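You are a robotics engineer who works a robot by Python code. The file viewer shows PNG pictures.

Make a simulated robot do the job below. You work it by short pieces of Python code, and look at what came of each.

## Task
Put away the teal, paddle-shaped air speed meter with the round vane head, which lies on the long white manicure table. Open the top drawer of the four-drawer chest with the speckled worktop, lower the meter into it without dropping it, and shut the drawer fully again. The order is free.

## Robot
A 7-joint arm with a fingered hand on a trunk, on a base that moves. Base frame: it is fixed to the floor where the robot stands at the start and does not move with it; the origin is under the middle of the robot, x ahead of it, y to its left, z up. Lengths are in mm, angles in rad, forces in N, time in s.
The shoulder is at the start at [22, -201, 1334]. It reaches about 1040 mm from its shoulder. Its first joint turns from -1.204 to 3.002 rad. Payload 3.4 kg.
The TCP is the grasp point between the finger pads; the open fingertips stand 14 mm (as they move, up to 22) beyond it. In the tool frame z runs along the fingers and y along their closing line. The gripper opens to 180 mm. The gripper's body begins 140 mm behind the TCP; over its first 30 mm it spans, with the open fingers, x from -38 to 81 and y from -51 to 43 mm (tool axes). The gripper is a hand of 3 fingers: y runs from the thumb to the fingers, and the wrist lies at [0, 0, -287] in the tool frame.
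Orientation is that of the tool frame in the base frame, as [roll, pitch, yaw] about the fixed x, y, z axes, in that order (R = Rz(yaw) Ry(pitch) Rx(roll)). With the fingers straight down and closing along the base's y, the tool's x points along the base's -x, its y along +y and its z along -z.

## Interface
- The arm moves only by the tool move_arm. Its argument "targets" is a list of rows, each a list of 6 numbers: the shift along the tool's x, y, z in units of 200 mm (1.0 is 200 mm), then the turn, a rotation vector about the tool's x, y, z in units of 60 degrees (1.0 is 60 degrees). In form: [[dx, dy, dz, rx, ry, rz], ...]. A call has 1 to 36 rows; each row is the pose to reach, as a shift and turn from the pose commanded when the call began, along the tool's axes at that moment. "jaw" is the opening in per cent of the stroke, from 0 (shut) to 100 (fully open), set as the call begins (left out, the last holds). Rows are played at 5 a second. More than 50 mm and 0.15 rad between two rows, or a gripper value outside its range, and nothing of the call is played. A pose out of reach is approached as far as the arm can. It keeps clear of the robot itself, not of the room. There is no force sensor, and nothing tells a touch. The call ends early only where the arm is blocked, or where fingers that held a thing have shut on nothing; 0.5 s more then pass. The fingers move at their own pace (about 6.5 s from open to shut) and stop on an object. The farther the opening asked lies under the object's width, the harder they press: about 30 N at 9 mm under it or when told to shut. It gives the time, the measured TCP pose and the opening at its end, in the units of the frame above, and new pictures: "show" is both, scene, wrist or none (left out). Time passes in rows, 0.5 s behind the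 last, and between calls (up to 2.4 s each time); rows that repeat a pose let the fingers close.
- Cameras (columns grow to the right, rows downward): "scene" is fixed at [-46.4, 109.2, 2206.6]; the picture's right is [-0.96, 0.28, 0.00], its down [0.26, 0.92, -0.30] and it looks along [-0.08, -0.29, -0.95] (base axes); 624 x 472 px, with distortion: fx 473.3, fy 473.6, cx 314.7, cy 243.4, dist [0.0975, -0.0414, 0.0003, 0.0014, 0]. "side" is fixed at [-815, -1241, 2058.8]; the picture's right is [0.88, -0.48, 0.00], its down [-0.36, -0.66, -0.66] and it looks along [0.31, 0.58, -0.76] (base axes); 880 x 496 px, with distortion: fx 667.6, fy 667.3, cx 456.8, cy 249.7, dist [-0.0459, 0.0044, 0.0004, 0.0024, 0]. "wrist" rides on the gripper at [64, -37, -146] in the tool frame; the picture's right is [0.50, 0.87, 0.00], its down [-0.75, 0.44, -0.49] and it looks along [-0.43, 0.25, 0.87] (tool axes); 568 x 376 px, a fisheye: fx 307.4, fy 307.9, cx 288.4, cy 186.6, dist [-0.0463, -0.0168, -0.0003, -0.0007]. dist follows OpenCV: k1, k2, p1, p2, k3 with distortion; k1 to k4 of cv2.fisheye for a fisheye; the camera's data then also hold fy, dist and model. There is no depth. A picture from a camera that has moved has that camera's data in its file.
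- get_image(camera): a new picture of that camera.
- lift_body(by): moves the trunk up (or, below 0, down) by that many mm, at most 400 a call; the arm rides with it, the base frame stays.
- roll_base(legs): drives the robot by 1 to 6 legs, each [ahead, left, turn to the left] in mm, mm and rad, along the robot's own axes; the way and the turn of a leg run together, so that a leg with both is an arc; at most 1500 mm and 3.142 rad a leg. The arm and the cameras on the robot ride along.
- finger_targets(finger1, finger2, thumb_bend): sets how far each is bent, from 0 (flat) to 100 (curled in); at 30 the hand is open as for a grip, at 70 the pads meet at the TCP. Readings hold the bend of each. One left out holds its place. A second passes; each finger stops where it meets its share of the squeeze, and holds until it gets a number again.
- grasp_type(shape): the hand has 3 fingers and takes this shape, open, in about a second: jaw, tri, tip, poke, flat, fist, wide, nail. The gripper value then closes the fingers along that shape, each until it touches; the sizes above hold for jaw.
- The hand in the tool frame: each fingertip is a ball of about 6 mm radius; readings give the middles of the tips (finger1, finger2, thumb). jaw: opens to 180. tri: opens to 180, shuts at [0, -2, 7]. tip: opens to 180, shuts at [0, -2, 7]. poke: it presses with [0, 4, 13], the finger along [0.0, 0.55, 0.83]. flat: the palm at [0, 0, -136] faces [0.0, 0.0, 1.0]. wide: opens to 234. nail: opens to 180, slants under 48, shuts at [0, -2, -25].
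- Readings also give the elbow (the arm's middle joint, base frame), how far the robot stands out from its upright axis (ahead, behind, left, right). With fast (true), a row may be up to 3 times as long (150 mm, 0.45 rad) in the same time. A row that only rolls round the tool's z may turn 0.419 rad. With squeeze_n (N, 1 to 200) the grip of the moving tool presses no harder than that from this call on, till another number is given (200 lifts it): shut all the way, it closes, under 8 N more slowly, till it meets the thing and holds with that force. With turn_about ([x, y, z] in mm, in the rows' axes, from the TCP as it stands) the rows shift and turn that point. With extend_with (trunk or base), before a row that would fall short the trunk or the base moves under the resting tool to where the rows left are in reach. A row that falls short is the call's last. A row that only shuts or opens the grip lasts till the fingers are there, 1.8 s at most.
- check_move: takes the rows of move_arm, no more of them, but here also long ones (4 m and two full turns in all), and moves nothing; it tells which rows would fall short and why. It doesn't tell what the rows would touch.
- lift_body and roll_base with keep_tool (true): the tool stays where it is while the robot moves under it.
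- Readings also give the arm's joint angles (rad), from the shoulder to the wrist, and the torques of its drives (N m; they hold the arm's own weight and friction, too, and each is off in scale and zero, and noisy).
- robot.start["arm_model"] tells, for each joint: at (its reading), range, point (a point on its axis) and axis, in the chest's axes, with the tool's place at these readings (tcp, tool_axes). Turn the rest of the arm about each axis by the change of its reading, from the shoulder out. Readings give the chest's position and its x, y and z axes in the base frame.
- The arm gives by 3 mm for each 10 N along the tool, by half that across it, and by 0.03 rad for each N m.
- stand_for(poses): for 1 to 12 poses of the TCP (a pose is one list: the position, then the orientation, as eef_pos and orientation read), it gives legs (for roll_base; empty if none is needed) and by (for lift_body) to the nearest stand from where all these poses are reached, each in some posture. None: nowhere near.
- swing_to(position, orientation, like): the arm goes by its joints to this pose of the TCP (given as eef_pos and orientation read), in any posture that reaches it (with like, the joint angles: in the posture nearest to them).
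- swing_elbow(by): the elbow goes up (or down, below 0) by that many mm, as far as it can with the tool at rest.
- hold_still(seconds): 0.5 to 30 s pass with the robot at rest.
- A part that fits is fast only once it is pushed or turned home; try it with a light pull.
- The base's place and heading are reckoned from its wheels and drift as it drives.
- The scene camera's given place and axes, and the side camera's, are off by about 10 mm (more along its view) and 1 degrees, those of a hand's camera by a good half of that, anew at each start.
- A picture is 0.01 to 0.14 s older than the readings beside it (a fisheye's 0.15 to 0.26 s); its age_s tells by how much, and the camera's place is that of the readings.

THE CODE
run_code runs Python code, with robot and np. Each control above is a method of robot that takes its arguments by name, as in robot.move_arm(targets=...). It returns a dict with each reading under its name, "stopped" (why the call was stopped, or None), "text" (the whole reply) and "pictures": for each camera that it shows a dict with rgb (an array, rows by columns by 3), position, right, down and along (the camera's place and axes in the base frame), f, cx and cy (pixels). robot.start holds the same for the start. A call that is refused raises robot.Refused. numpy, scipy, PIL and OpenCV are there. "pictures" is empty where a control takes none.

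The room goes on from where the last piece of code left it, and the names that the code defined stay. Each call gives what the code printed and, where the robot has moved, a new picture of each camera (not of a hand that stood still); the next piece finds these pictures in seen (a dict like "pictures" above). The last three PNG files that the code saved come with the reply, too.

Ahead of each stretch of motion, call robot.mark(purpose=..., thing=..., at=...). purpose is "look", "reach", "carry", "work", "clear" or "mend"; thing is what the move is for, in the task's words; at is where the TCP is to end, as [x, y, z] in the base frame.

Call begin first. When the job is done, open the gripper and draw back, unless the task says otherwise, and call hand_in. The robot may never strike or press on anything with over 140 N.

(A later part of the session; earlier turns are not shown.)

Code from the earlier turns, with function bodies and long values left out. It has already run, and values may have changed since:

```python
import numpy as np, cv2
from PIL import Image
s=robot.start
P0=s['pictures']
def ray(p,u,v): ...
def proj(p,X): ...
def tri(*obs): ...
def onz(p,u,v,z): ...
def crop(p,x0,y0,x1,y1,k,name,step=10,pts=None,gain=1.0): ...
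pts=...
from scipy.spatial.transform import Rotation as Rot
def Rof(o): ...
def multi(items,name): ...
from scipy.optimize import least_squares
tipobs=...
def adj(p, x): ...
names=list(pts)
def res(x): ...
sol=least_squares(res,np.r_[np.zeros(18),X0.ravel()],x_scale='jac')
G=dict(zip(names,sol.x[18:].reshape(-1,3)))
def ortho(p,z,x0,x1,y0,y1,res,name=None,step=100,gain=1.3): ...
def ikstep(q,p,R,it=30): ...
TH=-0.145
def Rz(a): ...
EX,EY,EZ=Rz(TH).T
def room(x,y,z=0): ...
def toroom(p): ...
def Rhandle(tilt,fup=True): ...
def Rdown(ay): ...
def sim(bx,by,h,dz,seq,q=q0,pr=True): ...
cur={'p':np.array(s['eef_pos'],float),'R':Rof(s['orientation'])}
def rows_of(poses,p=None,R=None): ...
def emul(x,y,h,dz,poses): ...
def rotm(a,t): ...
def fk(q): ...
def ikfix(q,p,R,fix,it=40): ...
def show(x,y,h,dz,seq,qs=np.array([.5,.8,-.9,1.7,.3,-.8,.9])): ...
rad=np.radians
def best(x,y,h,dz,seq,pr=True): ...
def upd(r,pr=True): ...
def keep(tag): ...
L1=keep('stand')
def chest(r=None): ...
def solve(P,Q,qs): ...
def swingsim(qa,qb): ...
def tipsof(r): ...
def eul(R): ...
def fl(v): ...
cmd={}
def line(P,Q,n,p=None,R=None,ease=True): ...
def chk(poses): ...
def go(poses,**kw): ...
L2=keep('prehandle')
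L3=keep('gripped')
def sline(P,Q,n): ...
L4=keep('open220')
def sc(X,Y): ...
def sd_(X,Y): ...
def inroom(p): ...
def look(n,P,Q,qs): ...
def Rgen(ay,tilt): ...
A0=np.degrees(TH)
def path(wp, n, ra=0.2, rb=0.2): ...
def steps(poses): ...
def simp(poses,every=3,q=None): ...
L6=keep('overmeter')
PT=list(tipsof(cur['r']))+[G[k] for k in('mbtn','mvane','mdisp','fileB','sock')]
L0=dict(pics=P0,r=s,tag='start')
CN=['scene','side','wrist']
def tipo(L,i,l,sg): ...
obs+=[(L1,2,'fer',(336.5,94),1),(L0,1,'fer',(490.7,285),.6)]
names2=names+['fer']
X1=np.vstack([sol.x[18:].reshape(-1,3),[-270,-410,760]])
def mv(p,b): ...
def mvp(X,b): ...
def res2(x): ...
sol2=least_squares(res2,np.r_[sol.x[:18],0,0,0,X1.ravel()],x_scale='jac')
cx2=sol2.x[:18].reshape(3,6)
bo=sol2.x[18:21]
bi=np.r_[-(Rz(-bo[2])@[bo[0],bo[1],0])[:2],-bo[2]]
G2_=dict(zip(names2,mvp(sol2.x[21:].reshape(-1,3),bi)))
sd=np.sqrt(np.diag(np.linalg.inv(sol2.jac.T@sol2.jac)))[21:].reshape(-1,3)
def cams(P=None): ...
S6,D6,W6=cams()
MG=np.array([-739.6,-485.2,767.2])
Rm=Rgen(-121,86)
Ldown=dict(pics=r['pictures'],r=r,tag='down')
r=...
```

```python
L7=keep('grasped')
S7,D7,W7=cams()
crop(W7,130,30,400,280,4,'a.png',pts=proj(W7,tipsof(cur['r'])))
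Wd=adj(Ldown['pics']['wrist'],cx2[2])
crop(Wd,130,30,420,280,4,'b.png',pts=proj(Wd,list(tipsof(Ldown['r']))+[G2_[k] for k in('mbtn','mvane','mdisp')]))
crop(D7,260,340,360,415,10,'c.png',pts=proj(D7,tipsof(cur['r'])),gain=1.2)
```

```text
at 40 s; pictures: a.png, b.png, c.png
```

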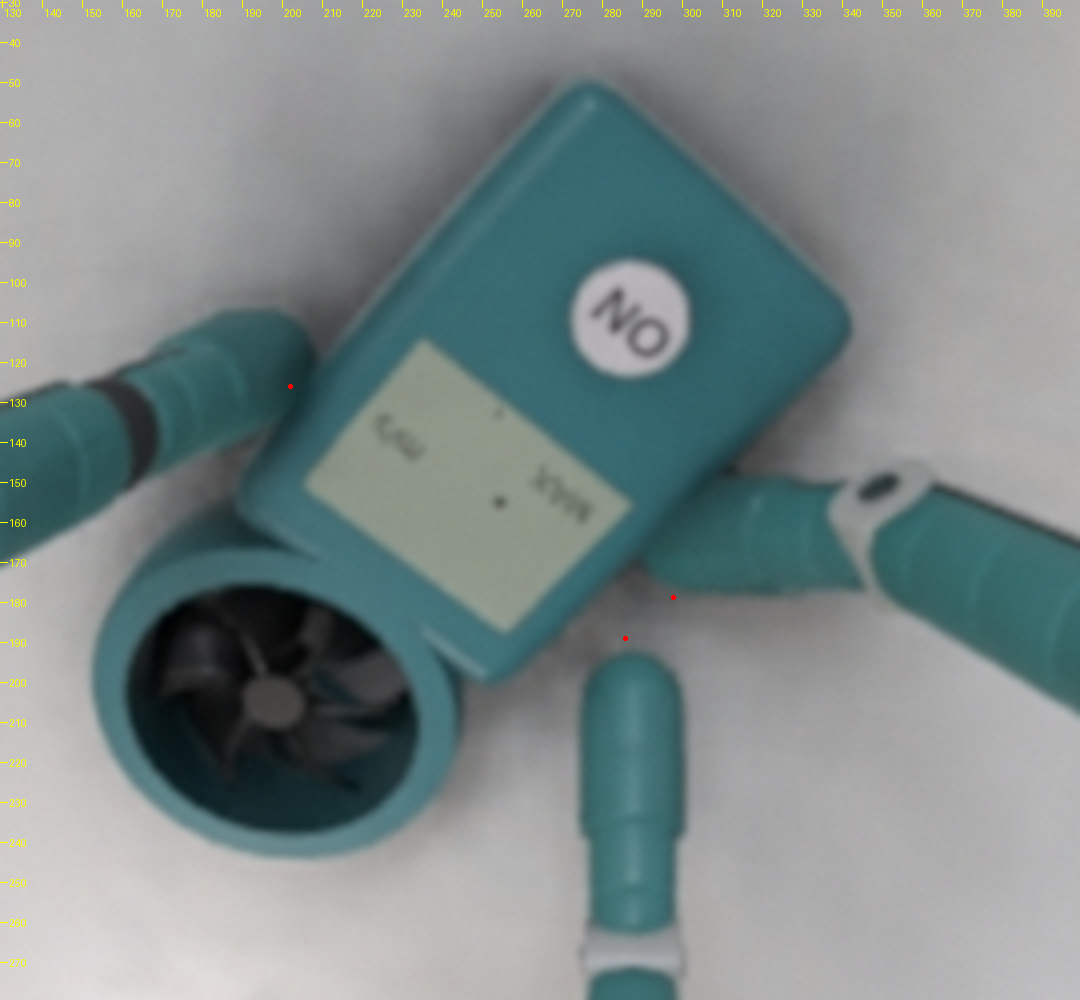

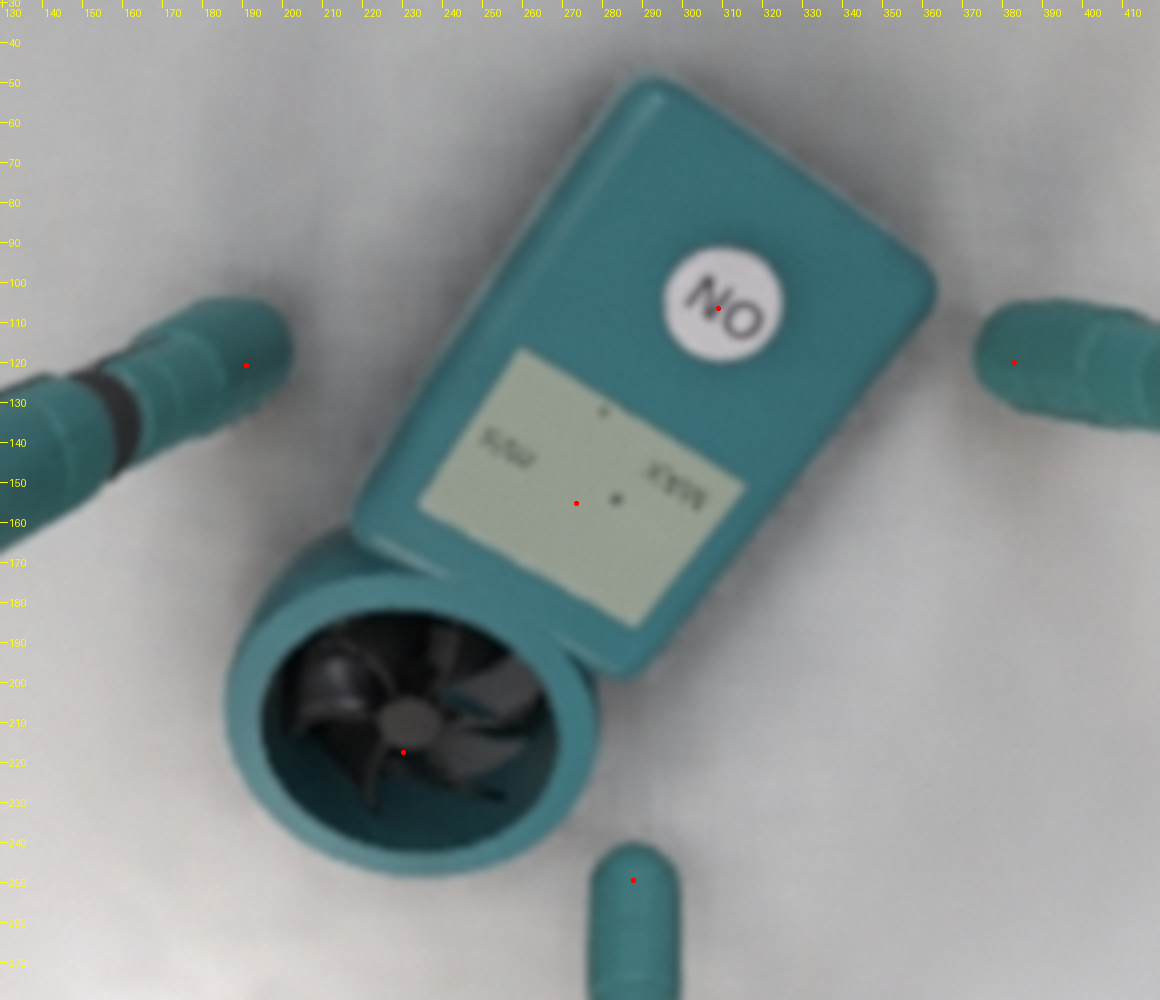

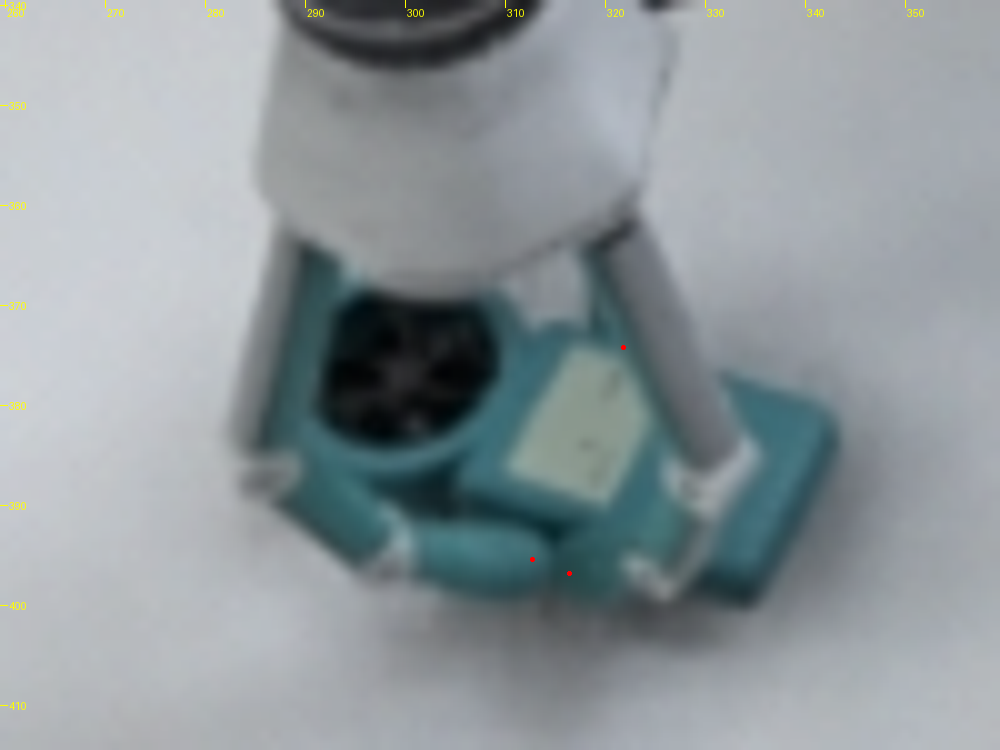

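```python
def px(X,Y,x0=130,y0=30,k=4):return (x0+X/k-.5,y0+Y/k-.5)
f6=[px(842,309,50,20),px(1006,411,50,20),px(927,523,50,20),px(763,427,50,20),px(987,276,50,20),px(754,610,50,20)]
fd=[px(521,346),px(747,485),px(634,629),px(417,504),px(723,304),px(410,733)]
f7=[px(422,338),px(634,505),px(505,635),px(303,485),px(631,318),px(273,711)]
MP=[]
for a,b in zip(f6,fd):
    X,e=tri((W6,*a),(Wd,*b));MP.append(X);print(X,e)
MP=np.array(MP)
zt=769.4
MP=np.array([onz(Wd,*b,zt+dz) for b,dz in zip(fd,[0,0,0,0,1.5,1])])
mc=MP[:4].mean(0)
def fitm(Wc,f,x0=None):
    def rs(x):return (proj(Wc,(MP-mc)@Rot.from_rotvec(x[3:]).as_matrix().T+mc+x[:3])-np.array(f)).ravel()
    o=least_squares(rs,np.zeros(6) if x0 is None else x0);return o.x,np.abs(o.fun).max()
x,e=fitm(W7,f7);print('move',x[:3].round(1),np.degrees(x[3:]).round(1),e)
Q=(MP-mc)@Rot.from_rotvec(x[3:]).as_matrix().T+mc+x[:3]
print(((Q-cur['p'])@cur['R']).round(1))
g=robot.get_image(camera='wrist');print(g['text'])
Wn=adj(g['pictures']['wrist'],cx2[2])
crop(Wn,130,30,400,280,4,'a.png',gain=1.3)
def intool(p,r=None):
    r=r or cur['r'];R=Rof(r['orientation']);q=dict(p);q['position']=R.T@(p['position']-np.array(r['eef_pos']))
    for k in('right','down','along'):q[k]=R.T@np.array(p[k])
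    return q
ortho(intool(Wn),5,-90,70,-80,50,.16,'b.png',step=10)
```

```text
[-712.9 -472.4  753.3] [0.4, 0.4]
[-729.4 -500.8  764.6] [0.6, 0.6]
[-753.2 -486.5  759.6] [0.3, 0.3]
[-735.1 -456.7  753.1] [0.5, 0.5]
[-703.8 -496.9  768.9] [0.4, 0.4]
[-772.3 -452.1  755.5] [0.4, 0.4]
move [ 1.5 14.4  1.2] [ 0.  -0.6 -7.9] 0.28204218622916244
[[ 17.7 -38.3  -5.6]
 [ 10.6  -5.7  -3.2]
 [-13.6 -11.2  -3.4]
 [ -6.  -43.4  -5.9]
 [ 31.4 -18.3  -5.7]
 [-39.  -34.2  -6. ]]
taken
at 40 s; pictures: a.png, b.png
```

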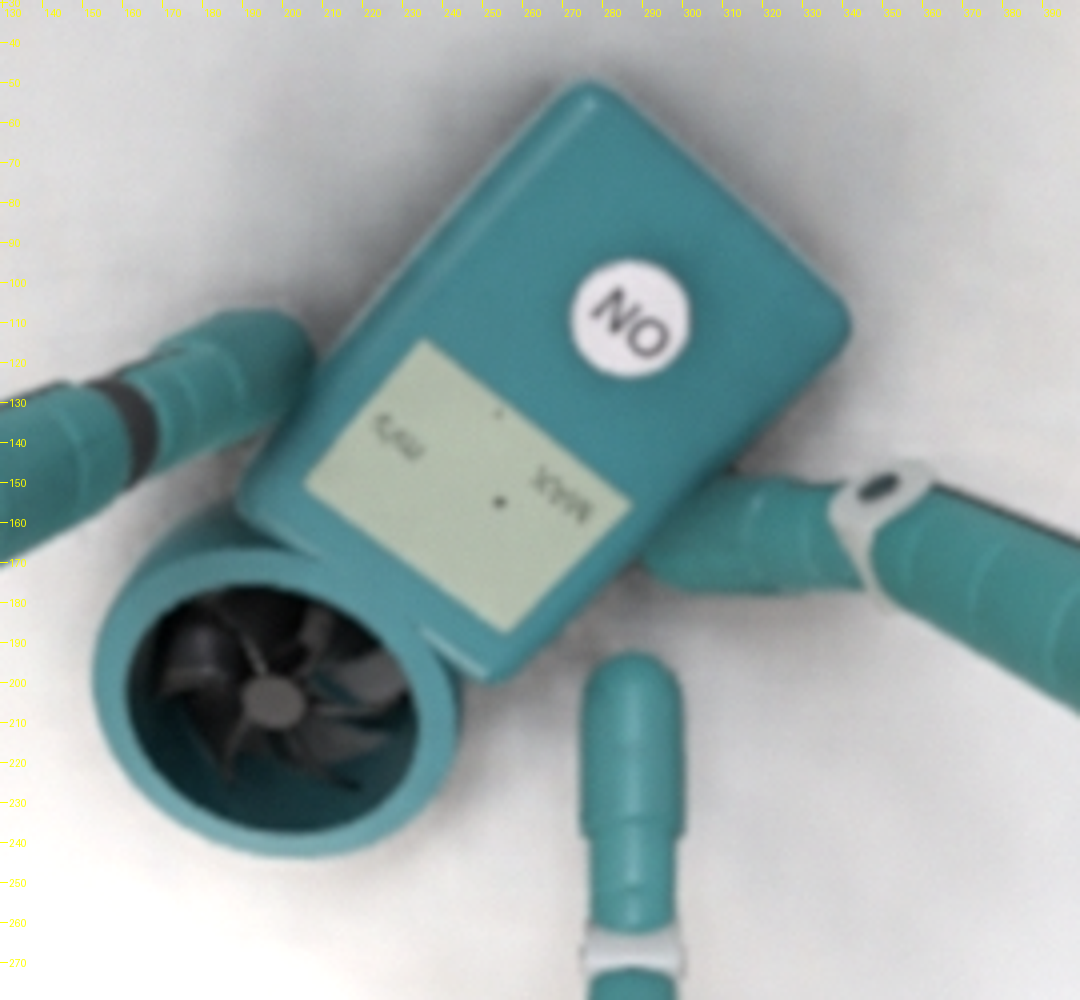

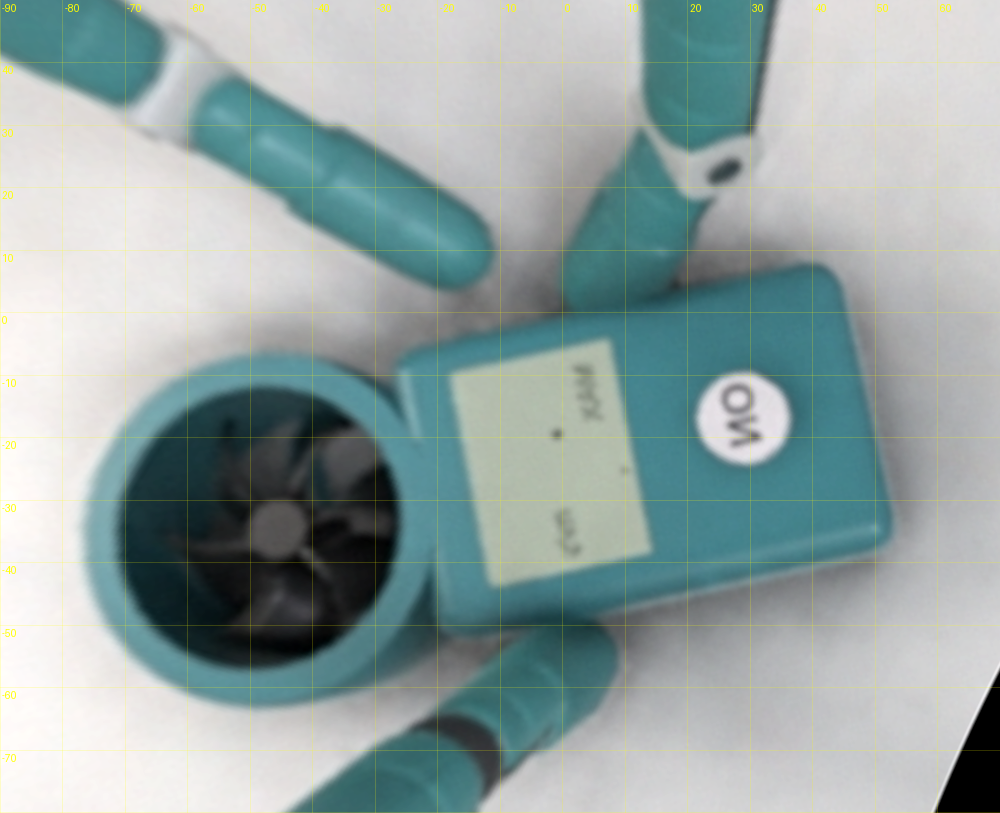

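```python
print(cur['r']['text']);print({k:v['age_s'] for k,v in L7['pics'].items()},g['pictures']['wrist']['age_s'])
r=upd(robot.hold_still(seconds=0.5))
```

```text
time: 39.9
eef_pos: [-740.5, -485.8, 767.8]
orientation: [3.073, -0.003, -0.535]
grip_width: 50.1
shape: jaw
bend: [71.0, 69.0, 50.0]
fingertips: [[-1.7, 7.4, 4.9], [-10.0, 4.8, 4.2], [-0.2, -51.0, 6.2]]
joint angles: [1.033, 2.143, -1.953, 1.698, 1.817, -0.628, 0.67]
joint torques: [-3.98, 12.23, 4.18, -1.91, -0.78, 0.07, 0.26]
elbow: [-646.1, -219.4, 1326.1]
joints allow a turn about the tool's z of: [2.967, -3.665]
trunk travel left (down, up): [-340.0, 202.0]
robot x, y, heading: [-163.0, 48.1, -0.828]
stands out: [289.0, 281.0, 267.0, 839.0]
chest position: [-159.0, 36.6, 1235.1]
chest axes: [[0.6735, -0.738, -0.0414], [0.7388, 0.6738, 0.007], [0.0228, -0.0353, 0.9991]]
{'scene': 0.093, 'wrist': 0.206, 'side': 0.092} 0.206
t 40.4 stopped None pos [-738.6, -485.4, 767.5] room [-660.7 -587.   767.5] ori [3.073, -0.005, -0.535] w 48.0 
 q [1.031, 2.143, -1.955, 1.698, 1.817, -0.627, 0.672] tq [-4.49, 13.32, 4.86, -1.64, -0.78, -0.02, 0.21] elbow [-607.6 -310.5 1326.1] base [-163.0, 48.1, -0.828] 
 tips [[-2.7, 7.0, 4.9], [-10.0, 4.8, 4.2], [0.0, -50.1, 6.8]] [72.0, 69.0, 50.0]
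at 40 s; pictures: scene, wrist, side
```

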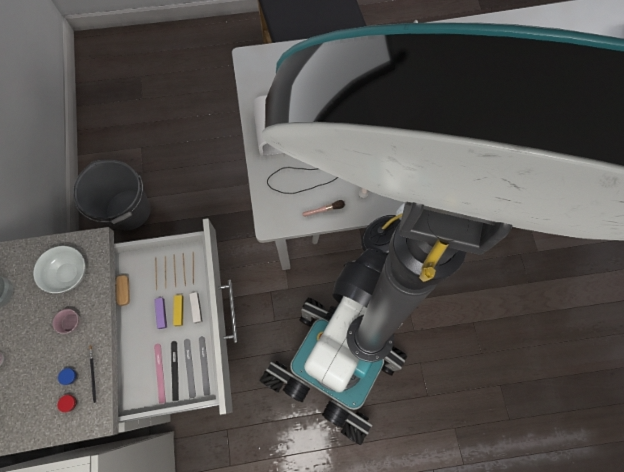

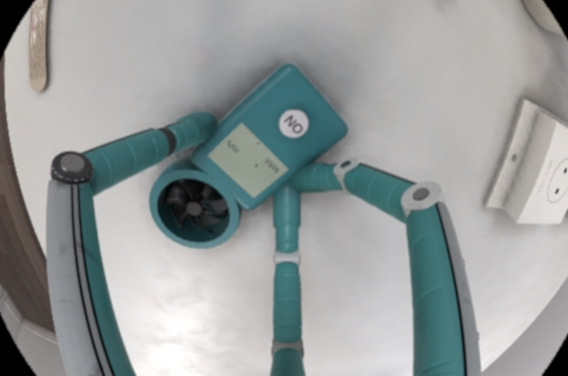

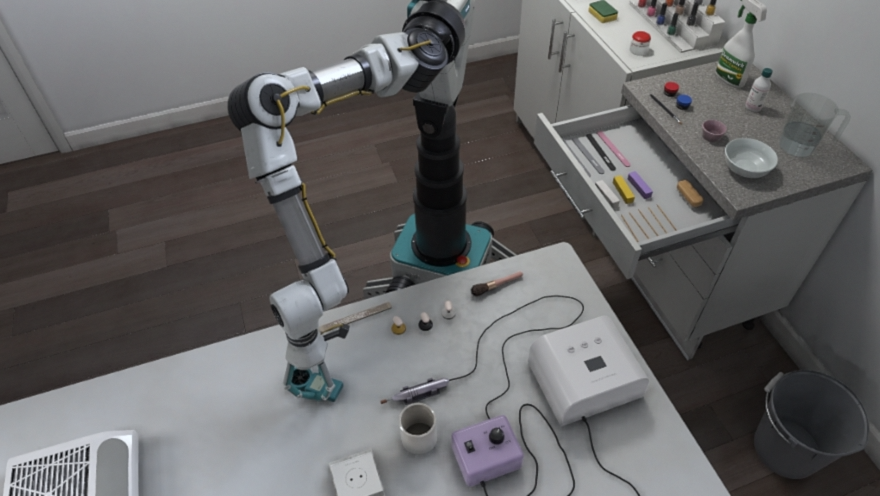

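```python
L8=keep('grasped2')
S8,D8,W8=cams()
crop(W8,130,30,400,280,4,'a.png',pts=proj(W8,tipsof(cur['r'])),gain=1.3)
ortho(intool(W8),-3,-90,70,-80,50,.16,'b.png',step=10)
crop(D8,260,340,360,415,10,'c.png',pts=proj(D8,tipsof(cur['r'])),gain=1.2)
```

```text
at 40 s; pictures: a.png, b.png, c.png
```

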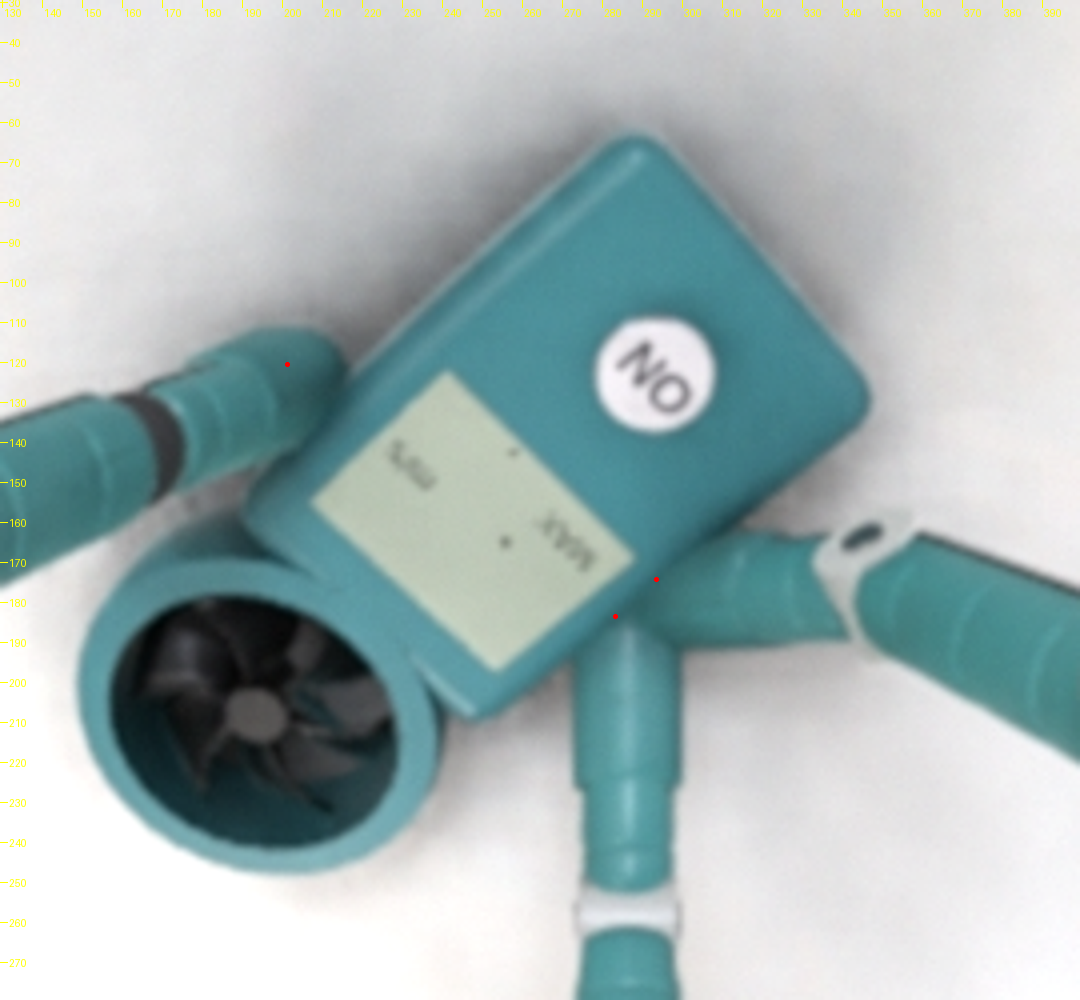

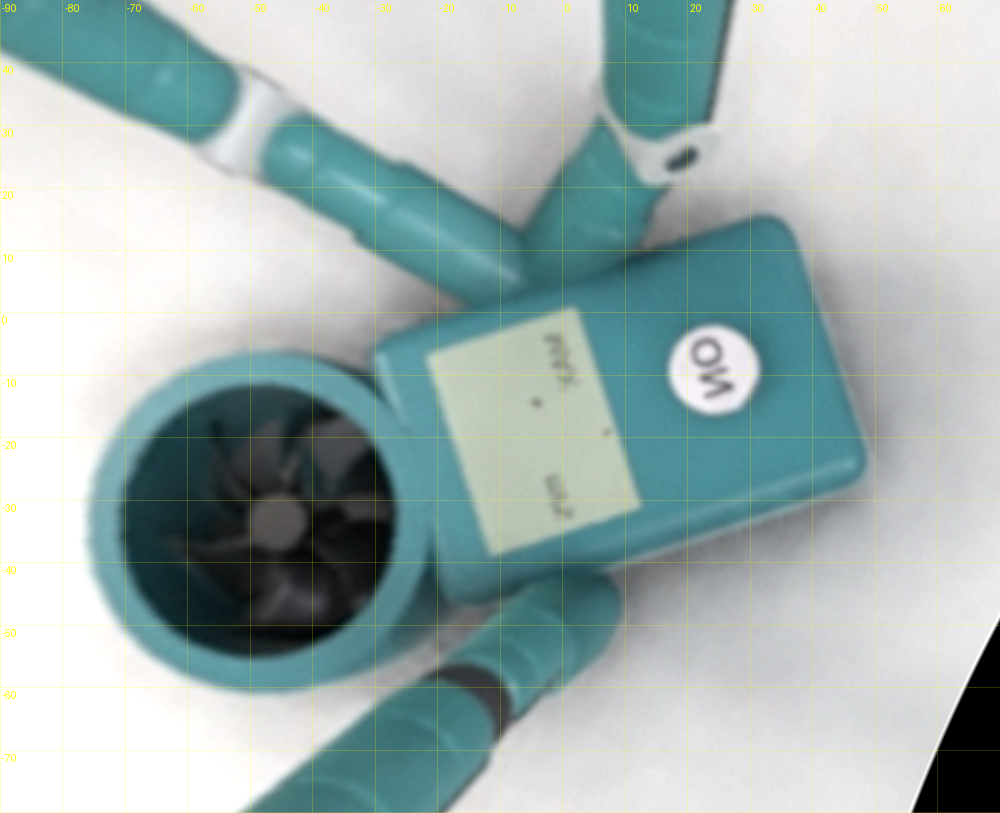

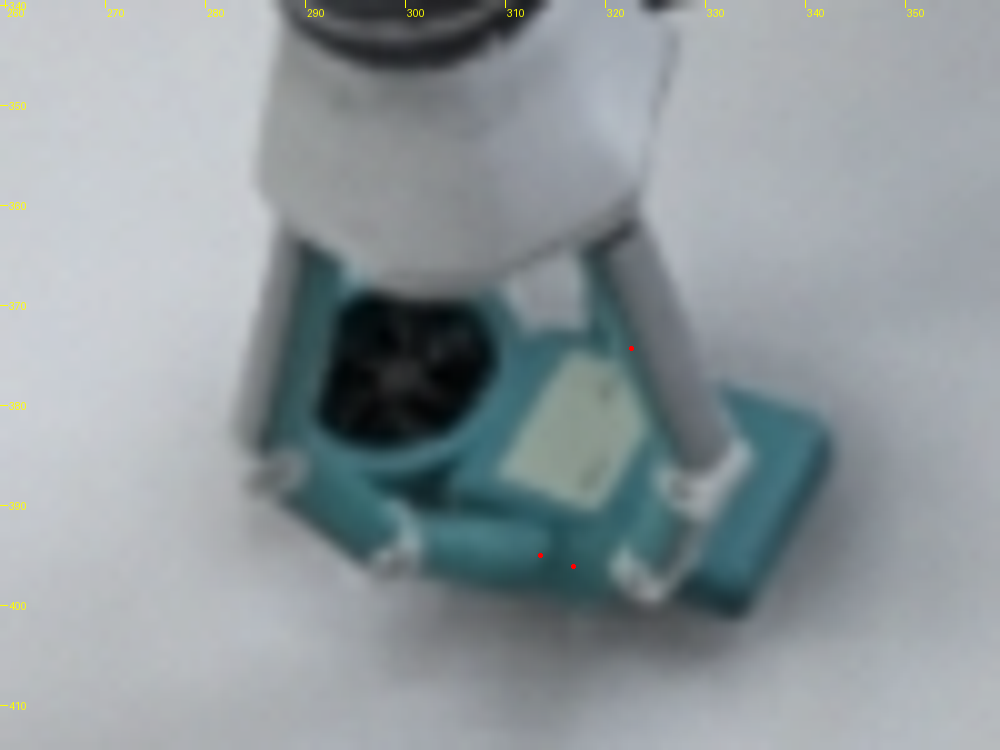

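```python
f8=[px(447,370),px(637,557),px(497,672),px(309,500),px(656,375),px(256,720)]
x8,e=fitm(W8,f8);print('move',x8[:3].round(1),np.degrees(x8[3:]).round(1),e)
robot.mark(purpose='carry',thing='teal air speed meter',at=fl(room(450,-135,688).round()))
r=go(sline(MG+[0,0,45],Rm,6))
```

```text
move [-3.4 12.8  3.9] [ -2.3  -0.3 -13.8] 0.3651043077917393
t 42.1 stopped None pos [-740.4, -483.9, 813.4] room [-662.7 -585.8  813.4] ori [3.071, -0.003, -0.535] w 47.7 
 q [1.016, 2.231, -1.847, 1.751, 1.822, -0.726, 0.658] tq [-5.21, 13.18, 5.74, -1.74, -0.79, -0.14, 0.24] elbow [-610.4 -282.3 1344. ] base [-163.0, 48.1, -0.828] 
 tips [[-3.1, 7.2, 6.2], [-10.0, 4.8, 4.2], [0.0, -50.1, 6.8]] [72.0, 69.0, 50.0]
 miss [-0.8  1.3  1.2] 0.0068
at 42 s; pictures: scene, wrist, side
```

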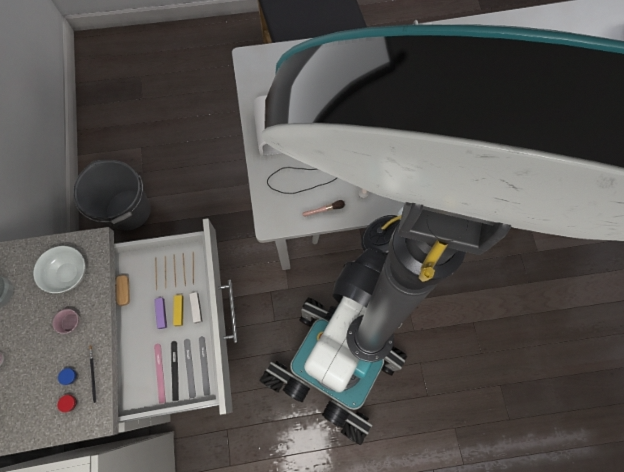

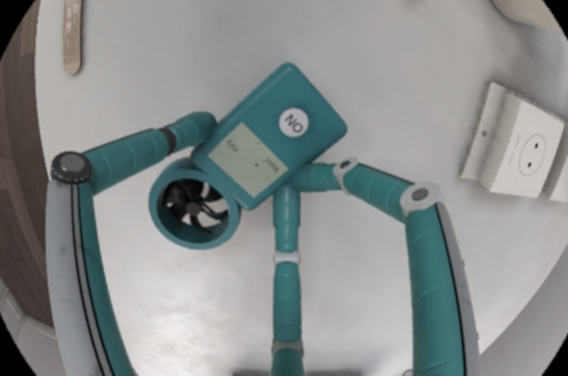

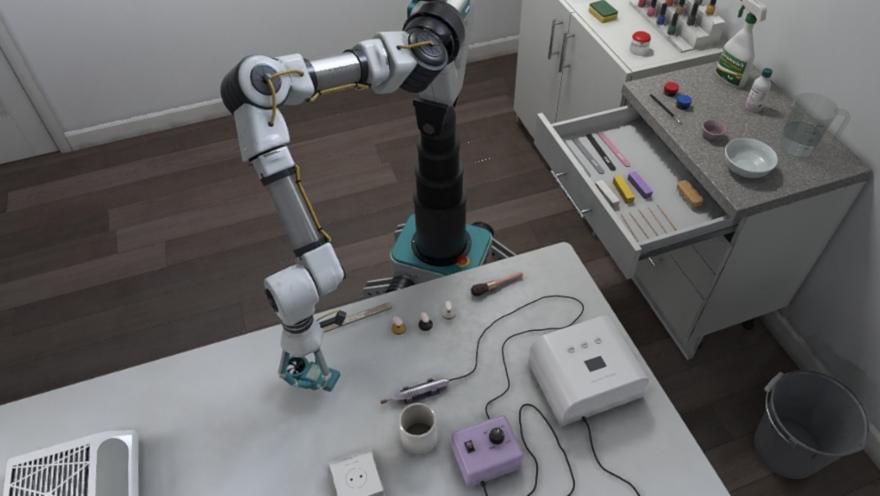

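```python
L9=keep('lifted')
S9,D9,W9=cams();Wt=intool(W9)
for b_,uv,uv2 in [(30,(66,163),(112,112)),(47,(66,163),(157,132)),(50,(71,163),(168,140)),(61,(105,169),(207,155)),(68,(137,178),(237,167))]:
    o,d=ray(Wt,*uv);k=o+d*(8-o[0])/d[0];o,d=ray(Wt,*uv2);k2=o+d*(3-o[0])/d[0];print(b_,k.round(1),k2.round(1))
crop(W9,130,30,400,280,4,'a.png',pts=f8,gain=1.3)
a=ortho(inroom(S9),673,300,560,-360,60,.4,step=20);b=ortho(inroom(D9),673,300,560,-360,60,.4,step=20,gain=1.3)
O=Image.new('RGB',(a.width*2+5,a.height));O.paste(a,(0,0));O.paste(b,(a.width+5,0));O.save('b.png')
S4,D4,_=cams(L4['pics'])
for n,a,b in [('stick1',(141,482),(799,636)),('stick3',(257,462),(690,666)),('blklabel',(237,884),(488,371)),('yellowtop',(263,603),(600,532)),('purpletop',(154,621),(697,503))]:
    X,e=tri((S4,*sc(*a)),(D4,*sd_(*b)));print(n,toroom(X),e)
```

```text
30 [  8.  -75.9 -78.5] [  3.  -86.8 -28.7]
47 [  8.  -75.9 -78.5] [  3.  -63.6 -26.3]
50 [  8.  -74.6 -77.3] [  3.  -57.2 -28.2]
61 [  8.  -64.6 -71.7] [  3.  -39.3 -24.4]
68 [  8.  -54.5 -68. ] [  3.  -25.2 -21.9]
stick1 [ 494.7 -279.8  672.4] [0.8, 0.8]
stick3 [ 432.8 -280.2  674. ] [0.1, 0.1]
blklabel [450.  -60.6 677.3] [0.9, 0.9]
yellowtop [ 426.7 -199.6  693.6] [0.1, 0.1]
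purpletop [ 481.9 -199.3  694.7] [0.2, 0.2]
at 42 s; pictures: a.png, b.png
```

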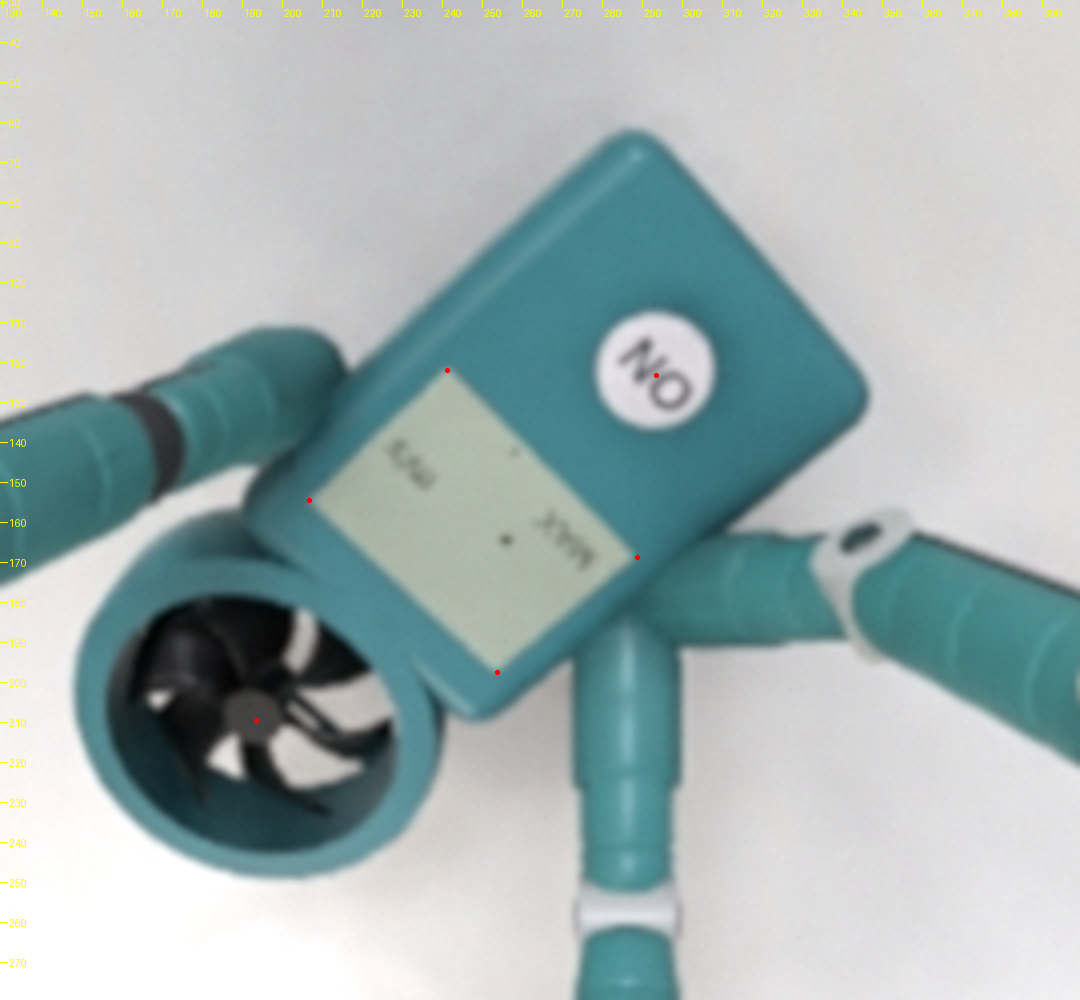

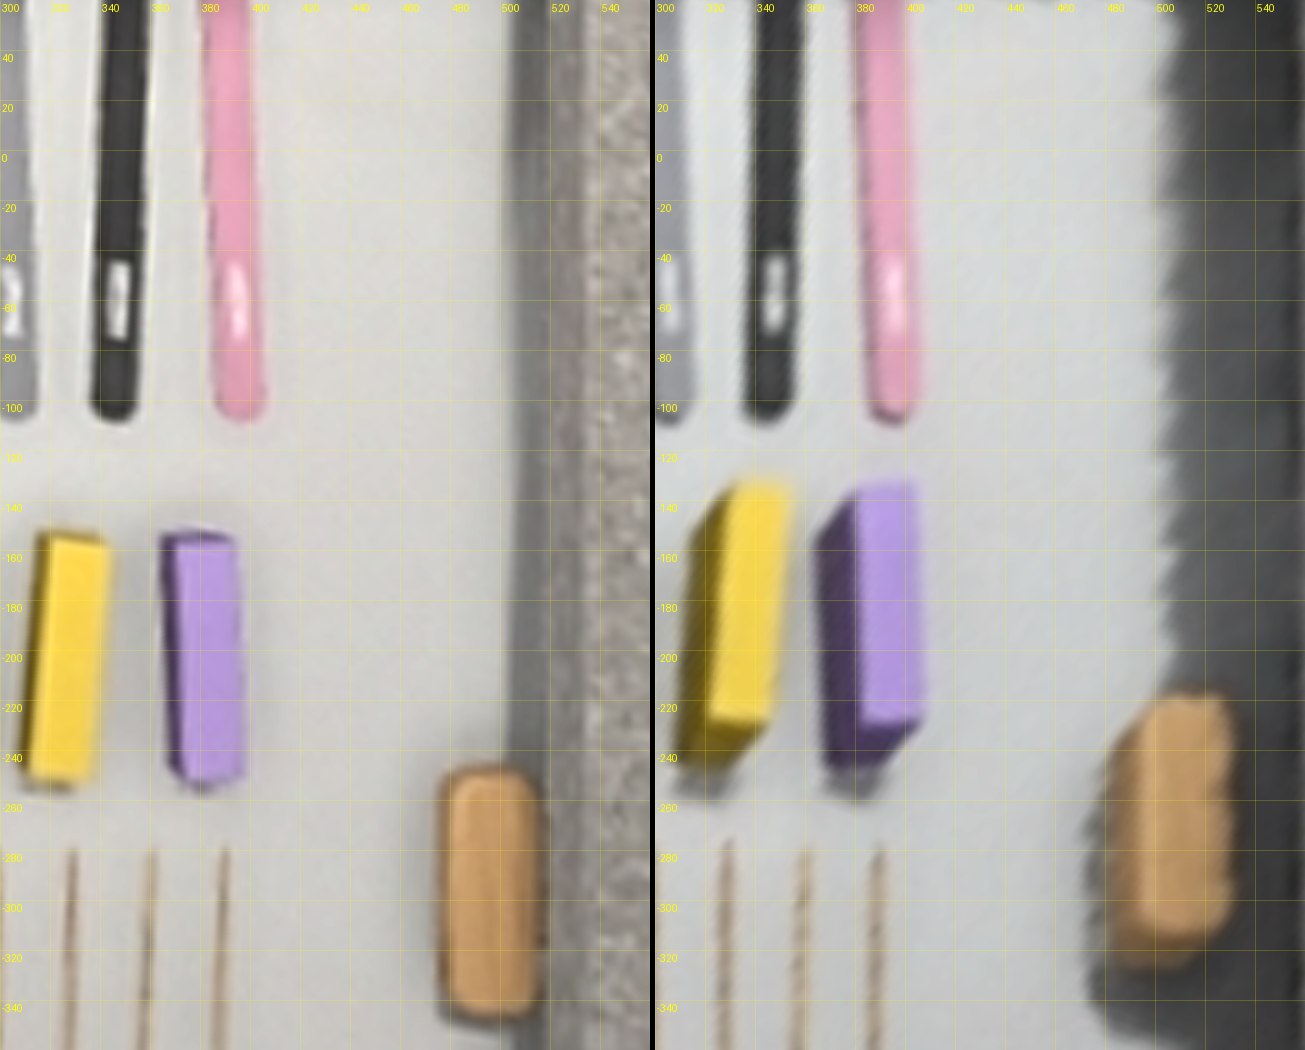

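```python
f9=[px(447,368),px(636,554),px(498,671),px(309,499),px(655,370),px(254,722)]
xm,e=fitm(W9,f9,x8+[0,0,45,0,0,0]);print(xm[:3].round(1),np.degrees(xm[3:]).round(1),e)
um=np.array([np.cos(rad(-34.8)),np.sin(rad(-34.8)),0]);vm=np.cross(EZ,um)
ol=[mc+um*a+vm*b for a in np.linspace(-22,47,12) for b in(-22,22)]+[mc-um*44.5+27*(um*np.cos(t)+vm*np.sin(t)) for t in np.linspace(0,6.28,24)]
ol=np.vstack([np.array(ol)-[0,0,18],ol])
def meter_tool(x,r):
    Q=(ol-mc)@Rot.from_rotvec(x[3:]).as_matrix().T+mc+x[:3];return (Q-np.array(r['eef_pos']))@Rof(r['orientation'])
MT=meter_tool(xm,cur['r'])
def finger(ang,bend):
    bs=[30,47,50,61,68,72];kr=np.interp(bend,bs,[76,76,74.6,64.6,55,51]);kz=np.interp(bend,bs,[-78.5,-78.5,-77,-72,-68,-67])
    jr=np.interp(bend,bs,[88,64,58,40,26,20]);tr=np.interp(bend,bs,[96,57.5,51,27.5,11,2])
    k=np.array([[30,-148],[kr,kz],[jr,-25],[tr,6.5]]);P=np.vstack([np.linspace(k[i],k[i+1],12) for i in range(3)])
    rr=np.r_[np.full(12,9.),np.full(12,8.),np.full(12,7.)]
    return np.c_[P[:,0]*np.cos(rad(ang)),P[:,0]*np.sin(rad(ang)),P[:,1]],rr
def boxd(P,lo,hi):
    d=np.maximum(np.array(lo)-P,P-np.array(hi));return np.linalg.norm(np.maximum(d,0),axis=1)+np.minimum(d.max(1),0)
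BOX=dict(top=([485.2,-470,767],[900,130,795.5]),purple=([364,-247,670],[390,-152,695]),pink=([384,-105,670],[404.5,70,675]),yellow=([308,-247,670],[338,-152,695]))
def clr(X,Y,ay,tilt,bends=(71,69,50),Z=None,pr=True):
    Rr=Rz(-TH)@Rgen(A0+ay,tilt);M=MT@Rr.T
    if Z is None:Z=670.5-M[:,2].min()
    p=np.array([X,Y,Z]);M=M+p
    F=[finger(a,b) for a,b in zip((30,150,270),bends)];FP=np.vstack([f[0] for f in F])@Rr.T+p;FR=np.hstack([f[1] for f in F])
    o={k:(round(float((boxd(FP,*v)-FR).min()),1),round(float(boxd(M,*v).min()),1)) for k,v in BOX.items()}
    if pr:print((X,Y,ay,tilt),'Z %.1f'%Z,o,'bottom z',M[:48,2].min().round(1),M[:48,2].max().round(1),'low tip',(FP[:,2]-6).min().round(1))
for a in [(446,-131,6,82),(446,-131,6,80),(448,-131,3,81),(450,-133,0,82),(444,-129,9,82)]:
    clr(*a);clr(*a,bends=(63,63,47))
AY,TL=4,81
wp=[[*toroom(cmd['p']),-121,86],[-575,-588,878,-113,86],[-290,-585,905,-80,86],[40,-490,895,-42,85],[300,-270,860,-14,83],[410,-140,815,A0+AY,TL],[422,-131,765,A0+AY,TL]]
P_c=path(wp,36,.17,.22);steps(P_c);q=simp(P_c,3)
PL=room(447,-131,687);Rp=Rgen(A0+AY,TL)
simp([(PL,Rp)],q=q);chk(P_c[1:]+[(PL,Rp)])
for z in(815,790,765,740,720):clr(422,-131,AY,TL,Z=z)
```

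```text
[-2.2 13.9 47.9] [ -1.4   1.  -13.7] 0.6657197590997725
(446, -131, 6, 82) Z 689.6 {'top': (9.3, 77.5), 'purple': (8.1, -0.8), 'pink': (24.2, 5.6), 'yellow': (41.7, 51.2)} bottom z 670.5 677.3 low tip 670.0
(446, -131, 6, 82) Z 689.6 {'top': (4.3, 77.5), 'purple': (7.4, -0.8), 'pink': (24.9, 5.6), 'yellow': (36.7, 51.2)} bottom z 670.5 677.3 low tip 669.1
(446, -131, 6, 80) Z 691.7 {'top': (11.0, 75.2), 'purple': (8.0, -0.8), 'pink': (24.2, 6.2), 'yellow': (40.8, 51.2)} bottom z 670.5 679.9 low tip 670.4
(446, -131, 6, 80) Z 691.7 {'top': (6.5, 75.2), 'purple': (7.4, -0.8), 'pink': (24.8, 6.2), 'yellow': (36.0, 51.2)} bottom z 670.5 679.9 low tip 669.3
(448, -131, 3, 81) Z 690.6 {'top': (10.4, 74.9), 'purple': (11.1, -1.3), 'pink': (21.6, 8.9), 'yellow': (43.8, 50.7)} bottom z 670.5 678.6 low tip 670.2
(448, -131, 3, 81) Z 690.6 {'top': (6.0, 74.9), 'purple': (10.7, -1.3), 'pink': (21.9, 8.9), 'yellow': (39.1, 50.7)} bottom z 670.5 678.6 low tip 669.2
(450, -133, 0, 82) Z 689.6 {'top': (10.1, 74.9), 'purple': (12.3, -1.7), 'pink': (21.0, 11.9), 'yellow': (46.4, 50.3)} bottom z 670.5 677.3 low tip 670.0
(450, -133, 0, 82) Z 689.6 {'top': (5.7, 74.9), 'purple': (12.0, -1.7), 'pink': (21.0, 11.9), 'yellow': (41.7, 50.3)} bottom z 670.5 677.3 low tip 669.1
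(444, -129, 9, 82) Z 689.6 {'top': (9.0, 79.2), 'purple': (7.1, -0.6), 'pink': (24.8, 2.9), 'yellow': (40.0, 51.4)} bottom z 670.5 677.3 low tip 670.0
(444, -129, 9, 82) Z 689.6 {'top': (3.7, 79.2), 'purple': (6.2, -0.6), 'pink': (25.8, 2.9), 'yellow': (34.9, 51.4)} bottom z 670.5 677.3 low tip 669.1
36 rows; max step 46.4 0.093
0 [-659. -587.  815.] [ 1.02  2.21 -1.85  1.72  1.83 -0.74  0.65] e0.000 m0.36 elb [-613. -290. 1339.] wr [-651. -569. 1101.]
3 [-618. -588.  854.] [ 0.96  2.27 -1.71  1.86  1.79 -0.8   0.7 ] e0.000 m0.29 elb [-610. -276. 1364.] wr [-611. -569. 1141.]
6 [-506. -588.  890.] [ 0.89  2.29 -1.51  2.1   1.69 -0.86  0.82] e0.000 m0.28 elb [-599. -280. 1386.] wr [-503. -568. 1176.]
9 [-373. -586.  903.] [ 0.84  2.17 -1.3   2.27  1.58 -0.97  0.91] e0.000 m0.24 elb [-584. -324. 1372.] wr [-376. -567. 1189.]
12 [-240. -581.  905.] [ 0.8   1.92 -1.08  2.32  1.5  -1.15  0.96] e0.000 m0.19 elb [-552. -397. 1318.] wr [-248. -563. 1191.]
15 [-110. -550.  902.] [ 0.8   1.55 -0.91  2.33  1.39 -1.43  0.99] e0.000 m0.18 elb [-485. -468. 1222.] wr [-124. -533. 1188.]
18 [  16. -501.  896.] [ 0.9   1.14 -0.92  2.26  1.28 -1.68  0.95] e0.000 m0.25 elb [-368. -506. 1128.] wr [  -4. -486. 1182.]
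21 [ 132. -431.  888.] [ 1.01  0.79 -1.04  2.14  1.18 -1.79  0.89] e0.000 m0.22 elb [-240. -501. 1082.] wr [ 107. -420. 1173.]
24 [ 234. -338.  873.] [ 1.08  0.49 -1.17  1.98  1.09 -1.79  0.85] e0.000 m0.22 elb [-127. -463. 1063.] wr [ 203. -331. 1159.]
27 [ 328. -238.  854.] [ 1.13  0.19 -1.28  1.73  1.02 -1.72  0.76] e0.000 m0.29 elb [ -31. -397. 1062.] wr [ 291. -236. 1138.]
30 [ 398. -152.  827.] [ 1.14 -0.06 -1.37  1.45  0.98 -1.6   0.67] e0.000 m0.34 elb [  30. -323. 1066.] wr [ 354. -155. 1111.]
33 [ 420. -132.  777.] [ 1.11 -0.15 -1.43  1.27  0.94 -1.49  0.62] e0.000 m0.25 elb [  42. -288. 1055.] wr [ 376. -135. 1060.]
35 [ 422. -131.  765.] [ 1.09 -0.16 -1.44  1.25  0.93 -1.47  0.61] e0.000 m0.24 elb [  42. -284. 1051.] wr [ 377. -134. 1049.]
0 [ 447. -131.  687.] [ 1.04 -0.29 -1.51  0.89  0.93 -1.27  0.48] e0.000 m0.11 elb [  54. -230. 1041.] wr [ 402. -134.  971.]
every row is in reach
fingertips at the last pose, as now bent (base frame): [[431.0, -198.0, 682.0], [428.0, -205.0, 684.0], [375.0, -191.0, 672.0]]
(422, -131, 4, 81) Z 815.0 {'top': (52.0, 50.4), 'purple': (100.1, 99.9), 'pink': (122.5, 122.3), 'yellow': (105.6, 103.6)} bottom z 794.9 803.0 low tip 794.6
(422, -131, 4, 81) Z 790.0 {'top': (48.6, 49.9), 'purple': (75.5, 74.9), 'pink': (98.4, 97.3), 'yellow': (82.5, 79.8)} bottom z 769.9 778.0 low tip 769.6
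(422, -131, 4, 81) Z 765.0 {'top': (43.5, 51.8), 'purple': (51.3, 49.9), 'pink': (74.9, 72.3), 'yellow': (60.9, 57.0)} bottom z 744.9 753.0 low tip 744.6
(422, -131, 4, 81) Z 740.0 {'top': (37.6, 56.1), 'purple': (28.3, 24.9), 'pink': (52.6, 47.3), 'yellow': (42.5, 37.2)} bottom z 719.9 728.0 low tip 719.6
(422, -131, 4, 81) Z 720.0 {'top': (34.9, 66.3), 'purple': (13.5, 4.9), 'pink': (36.9, 27.3), 'yellow': (33.2, 28.0)} bottom z 699.9 708.0 low tip 699.6
at 42 s; pictures: scene, wrist, side
```

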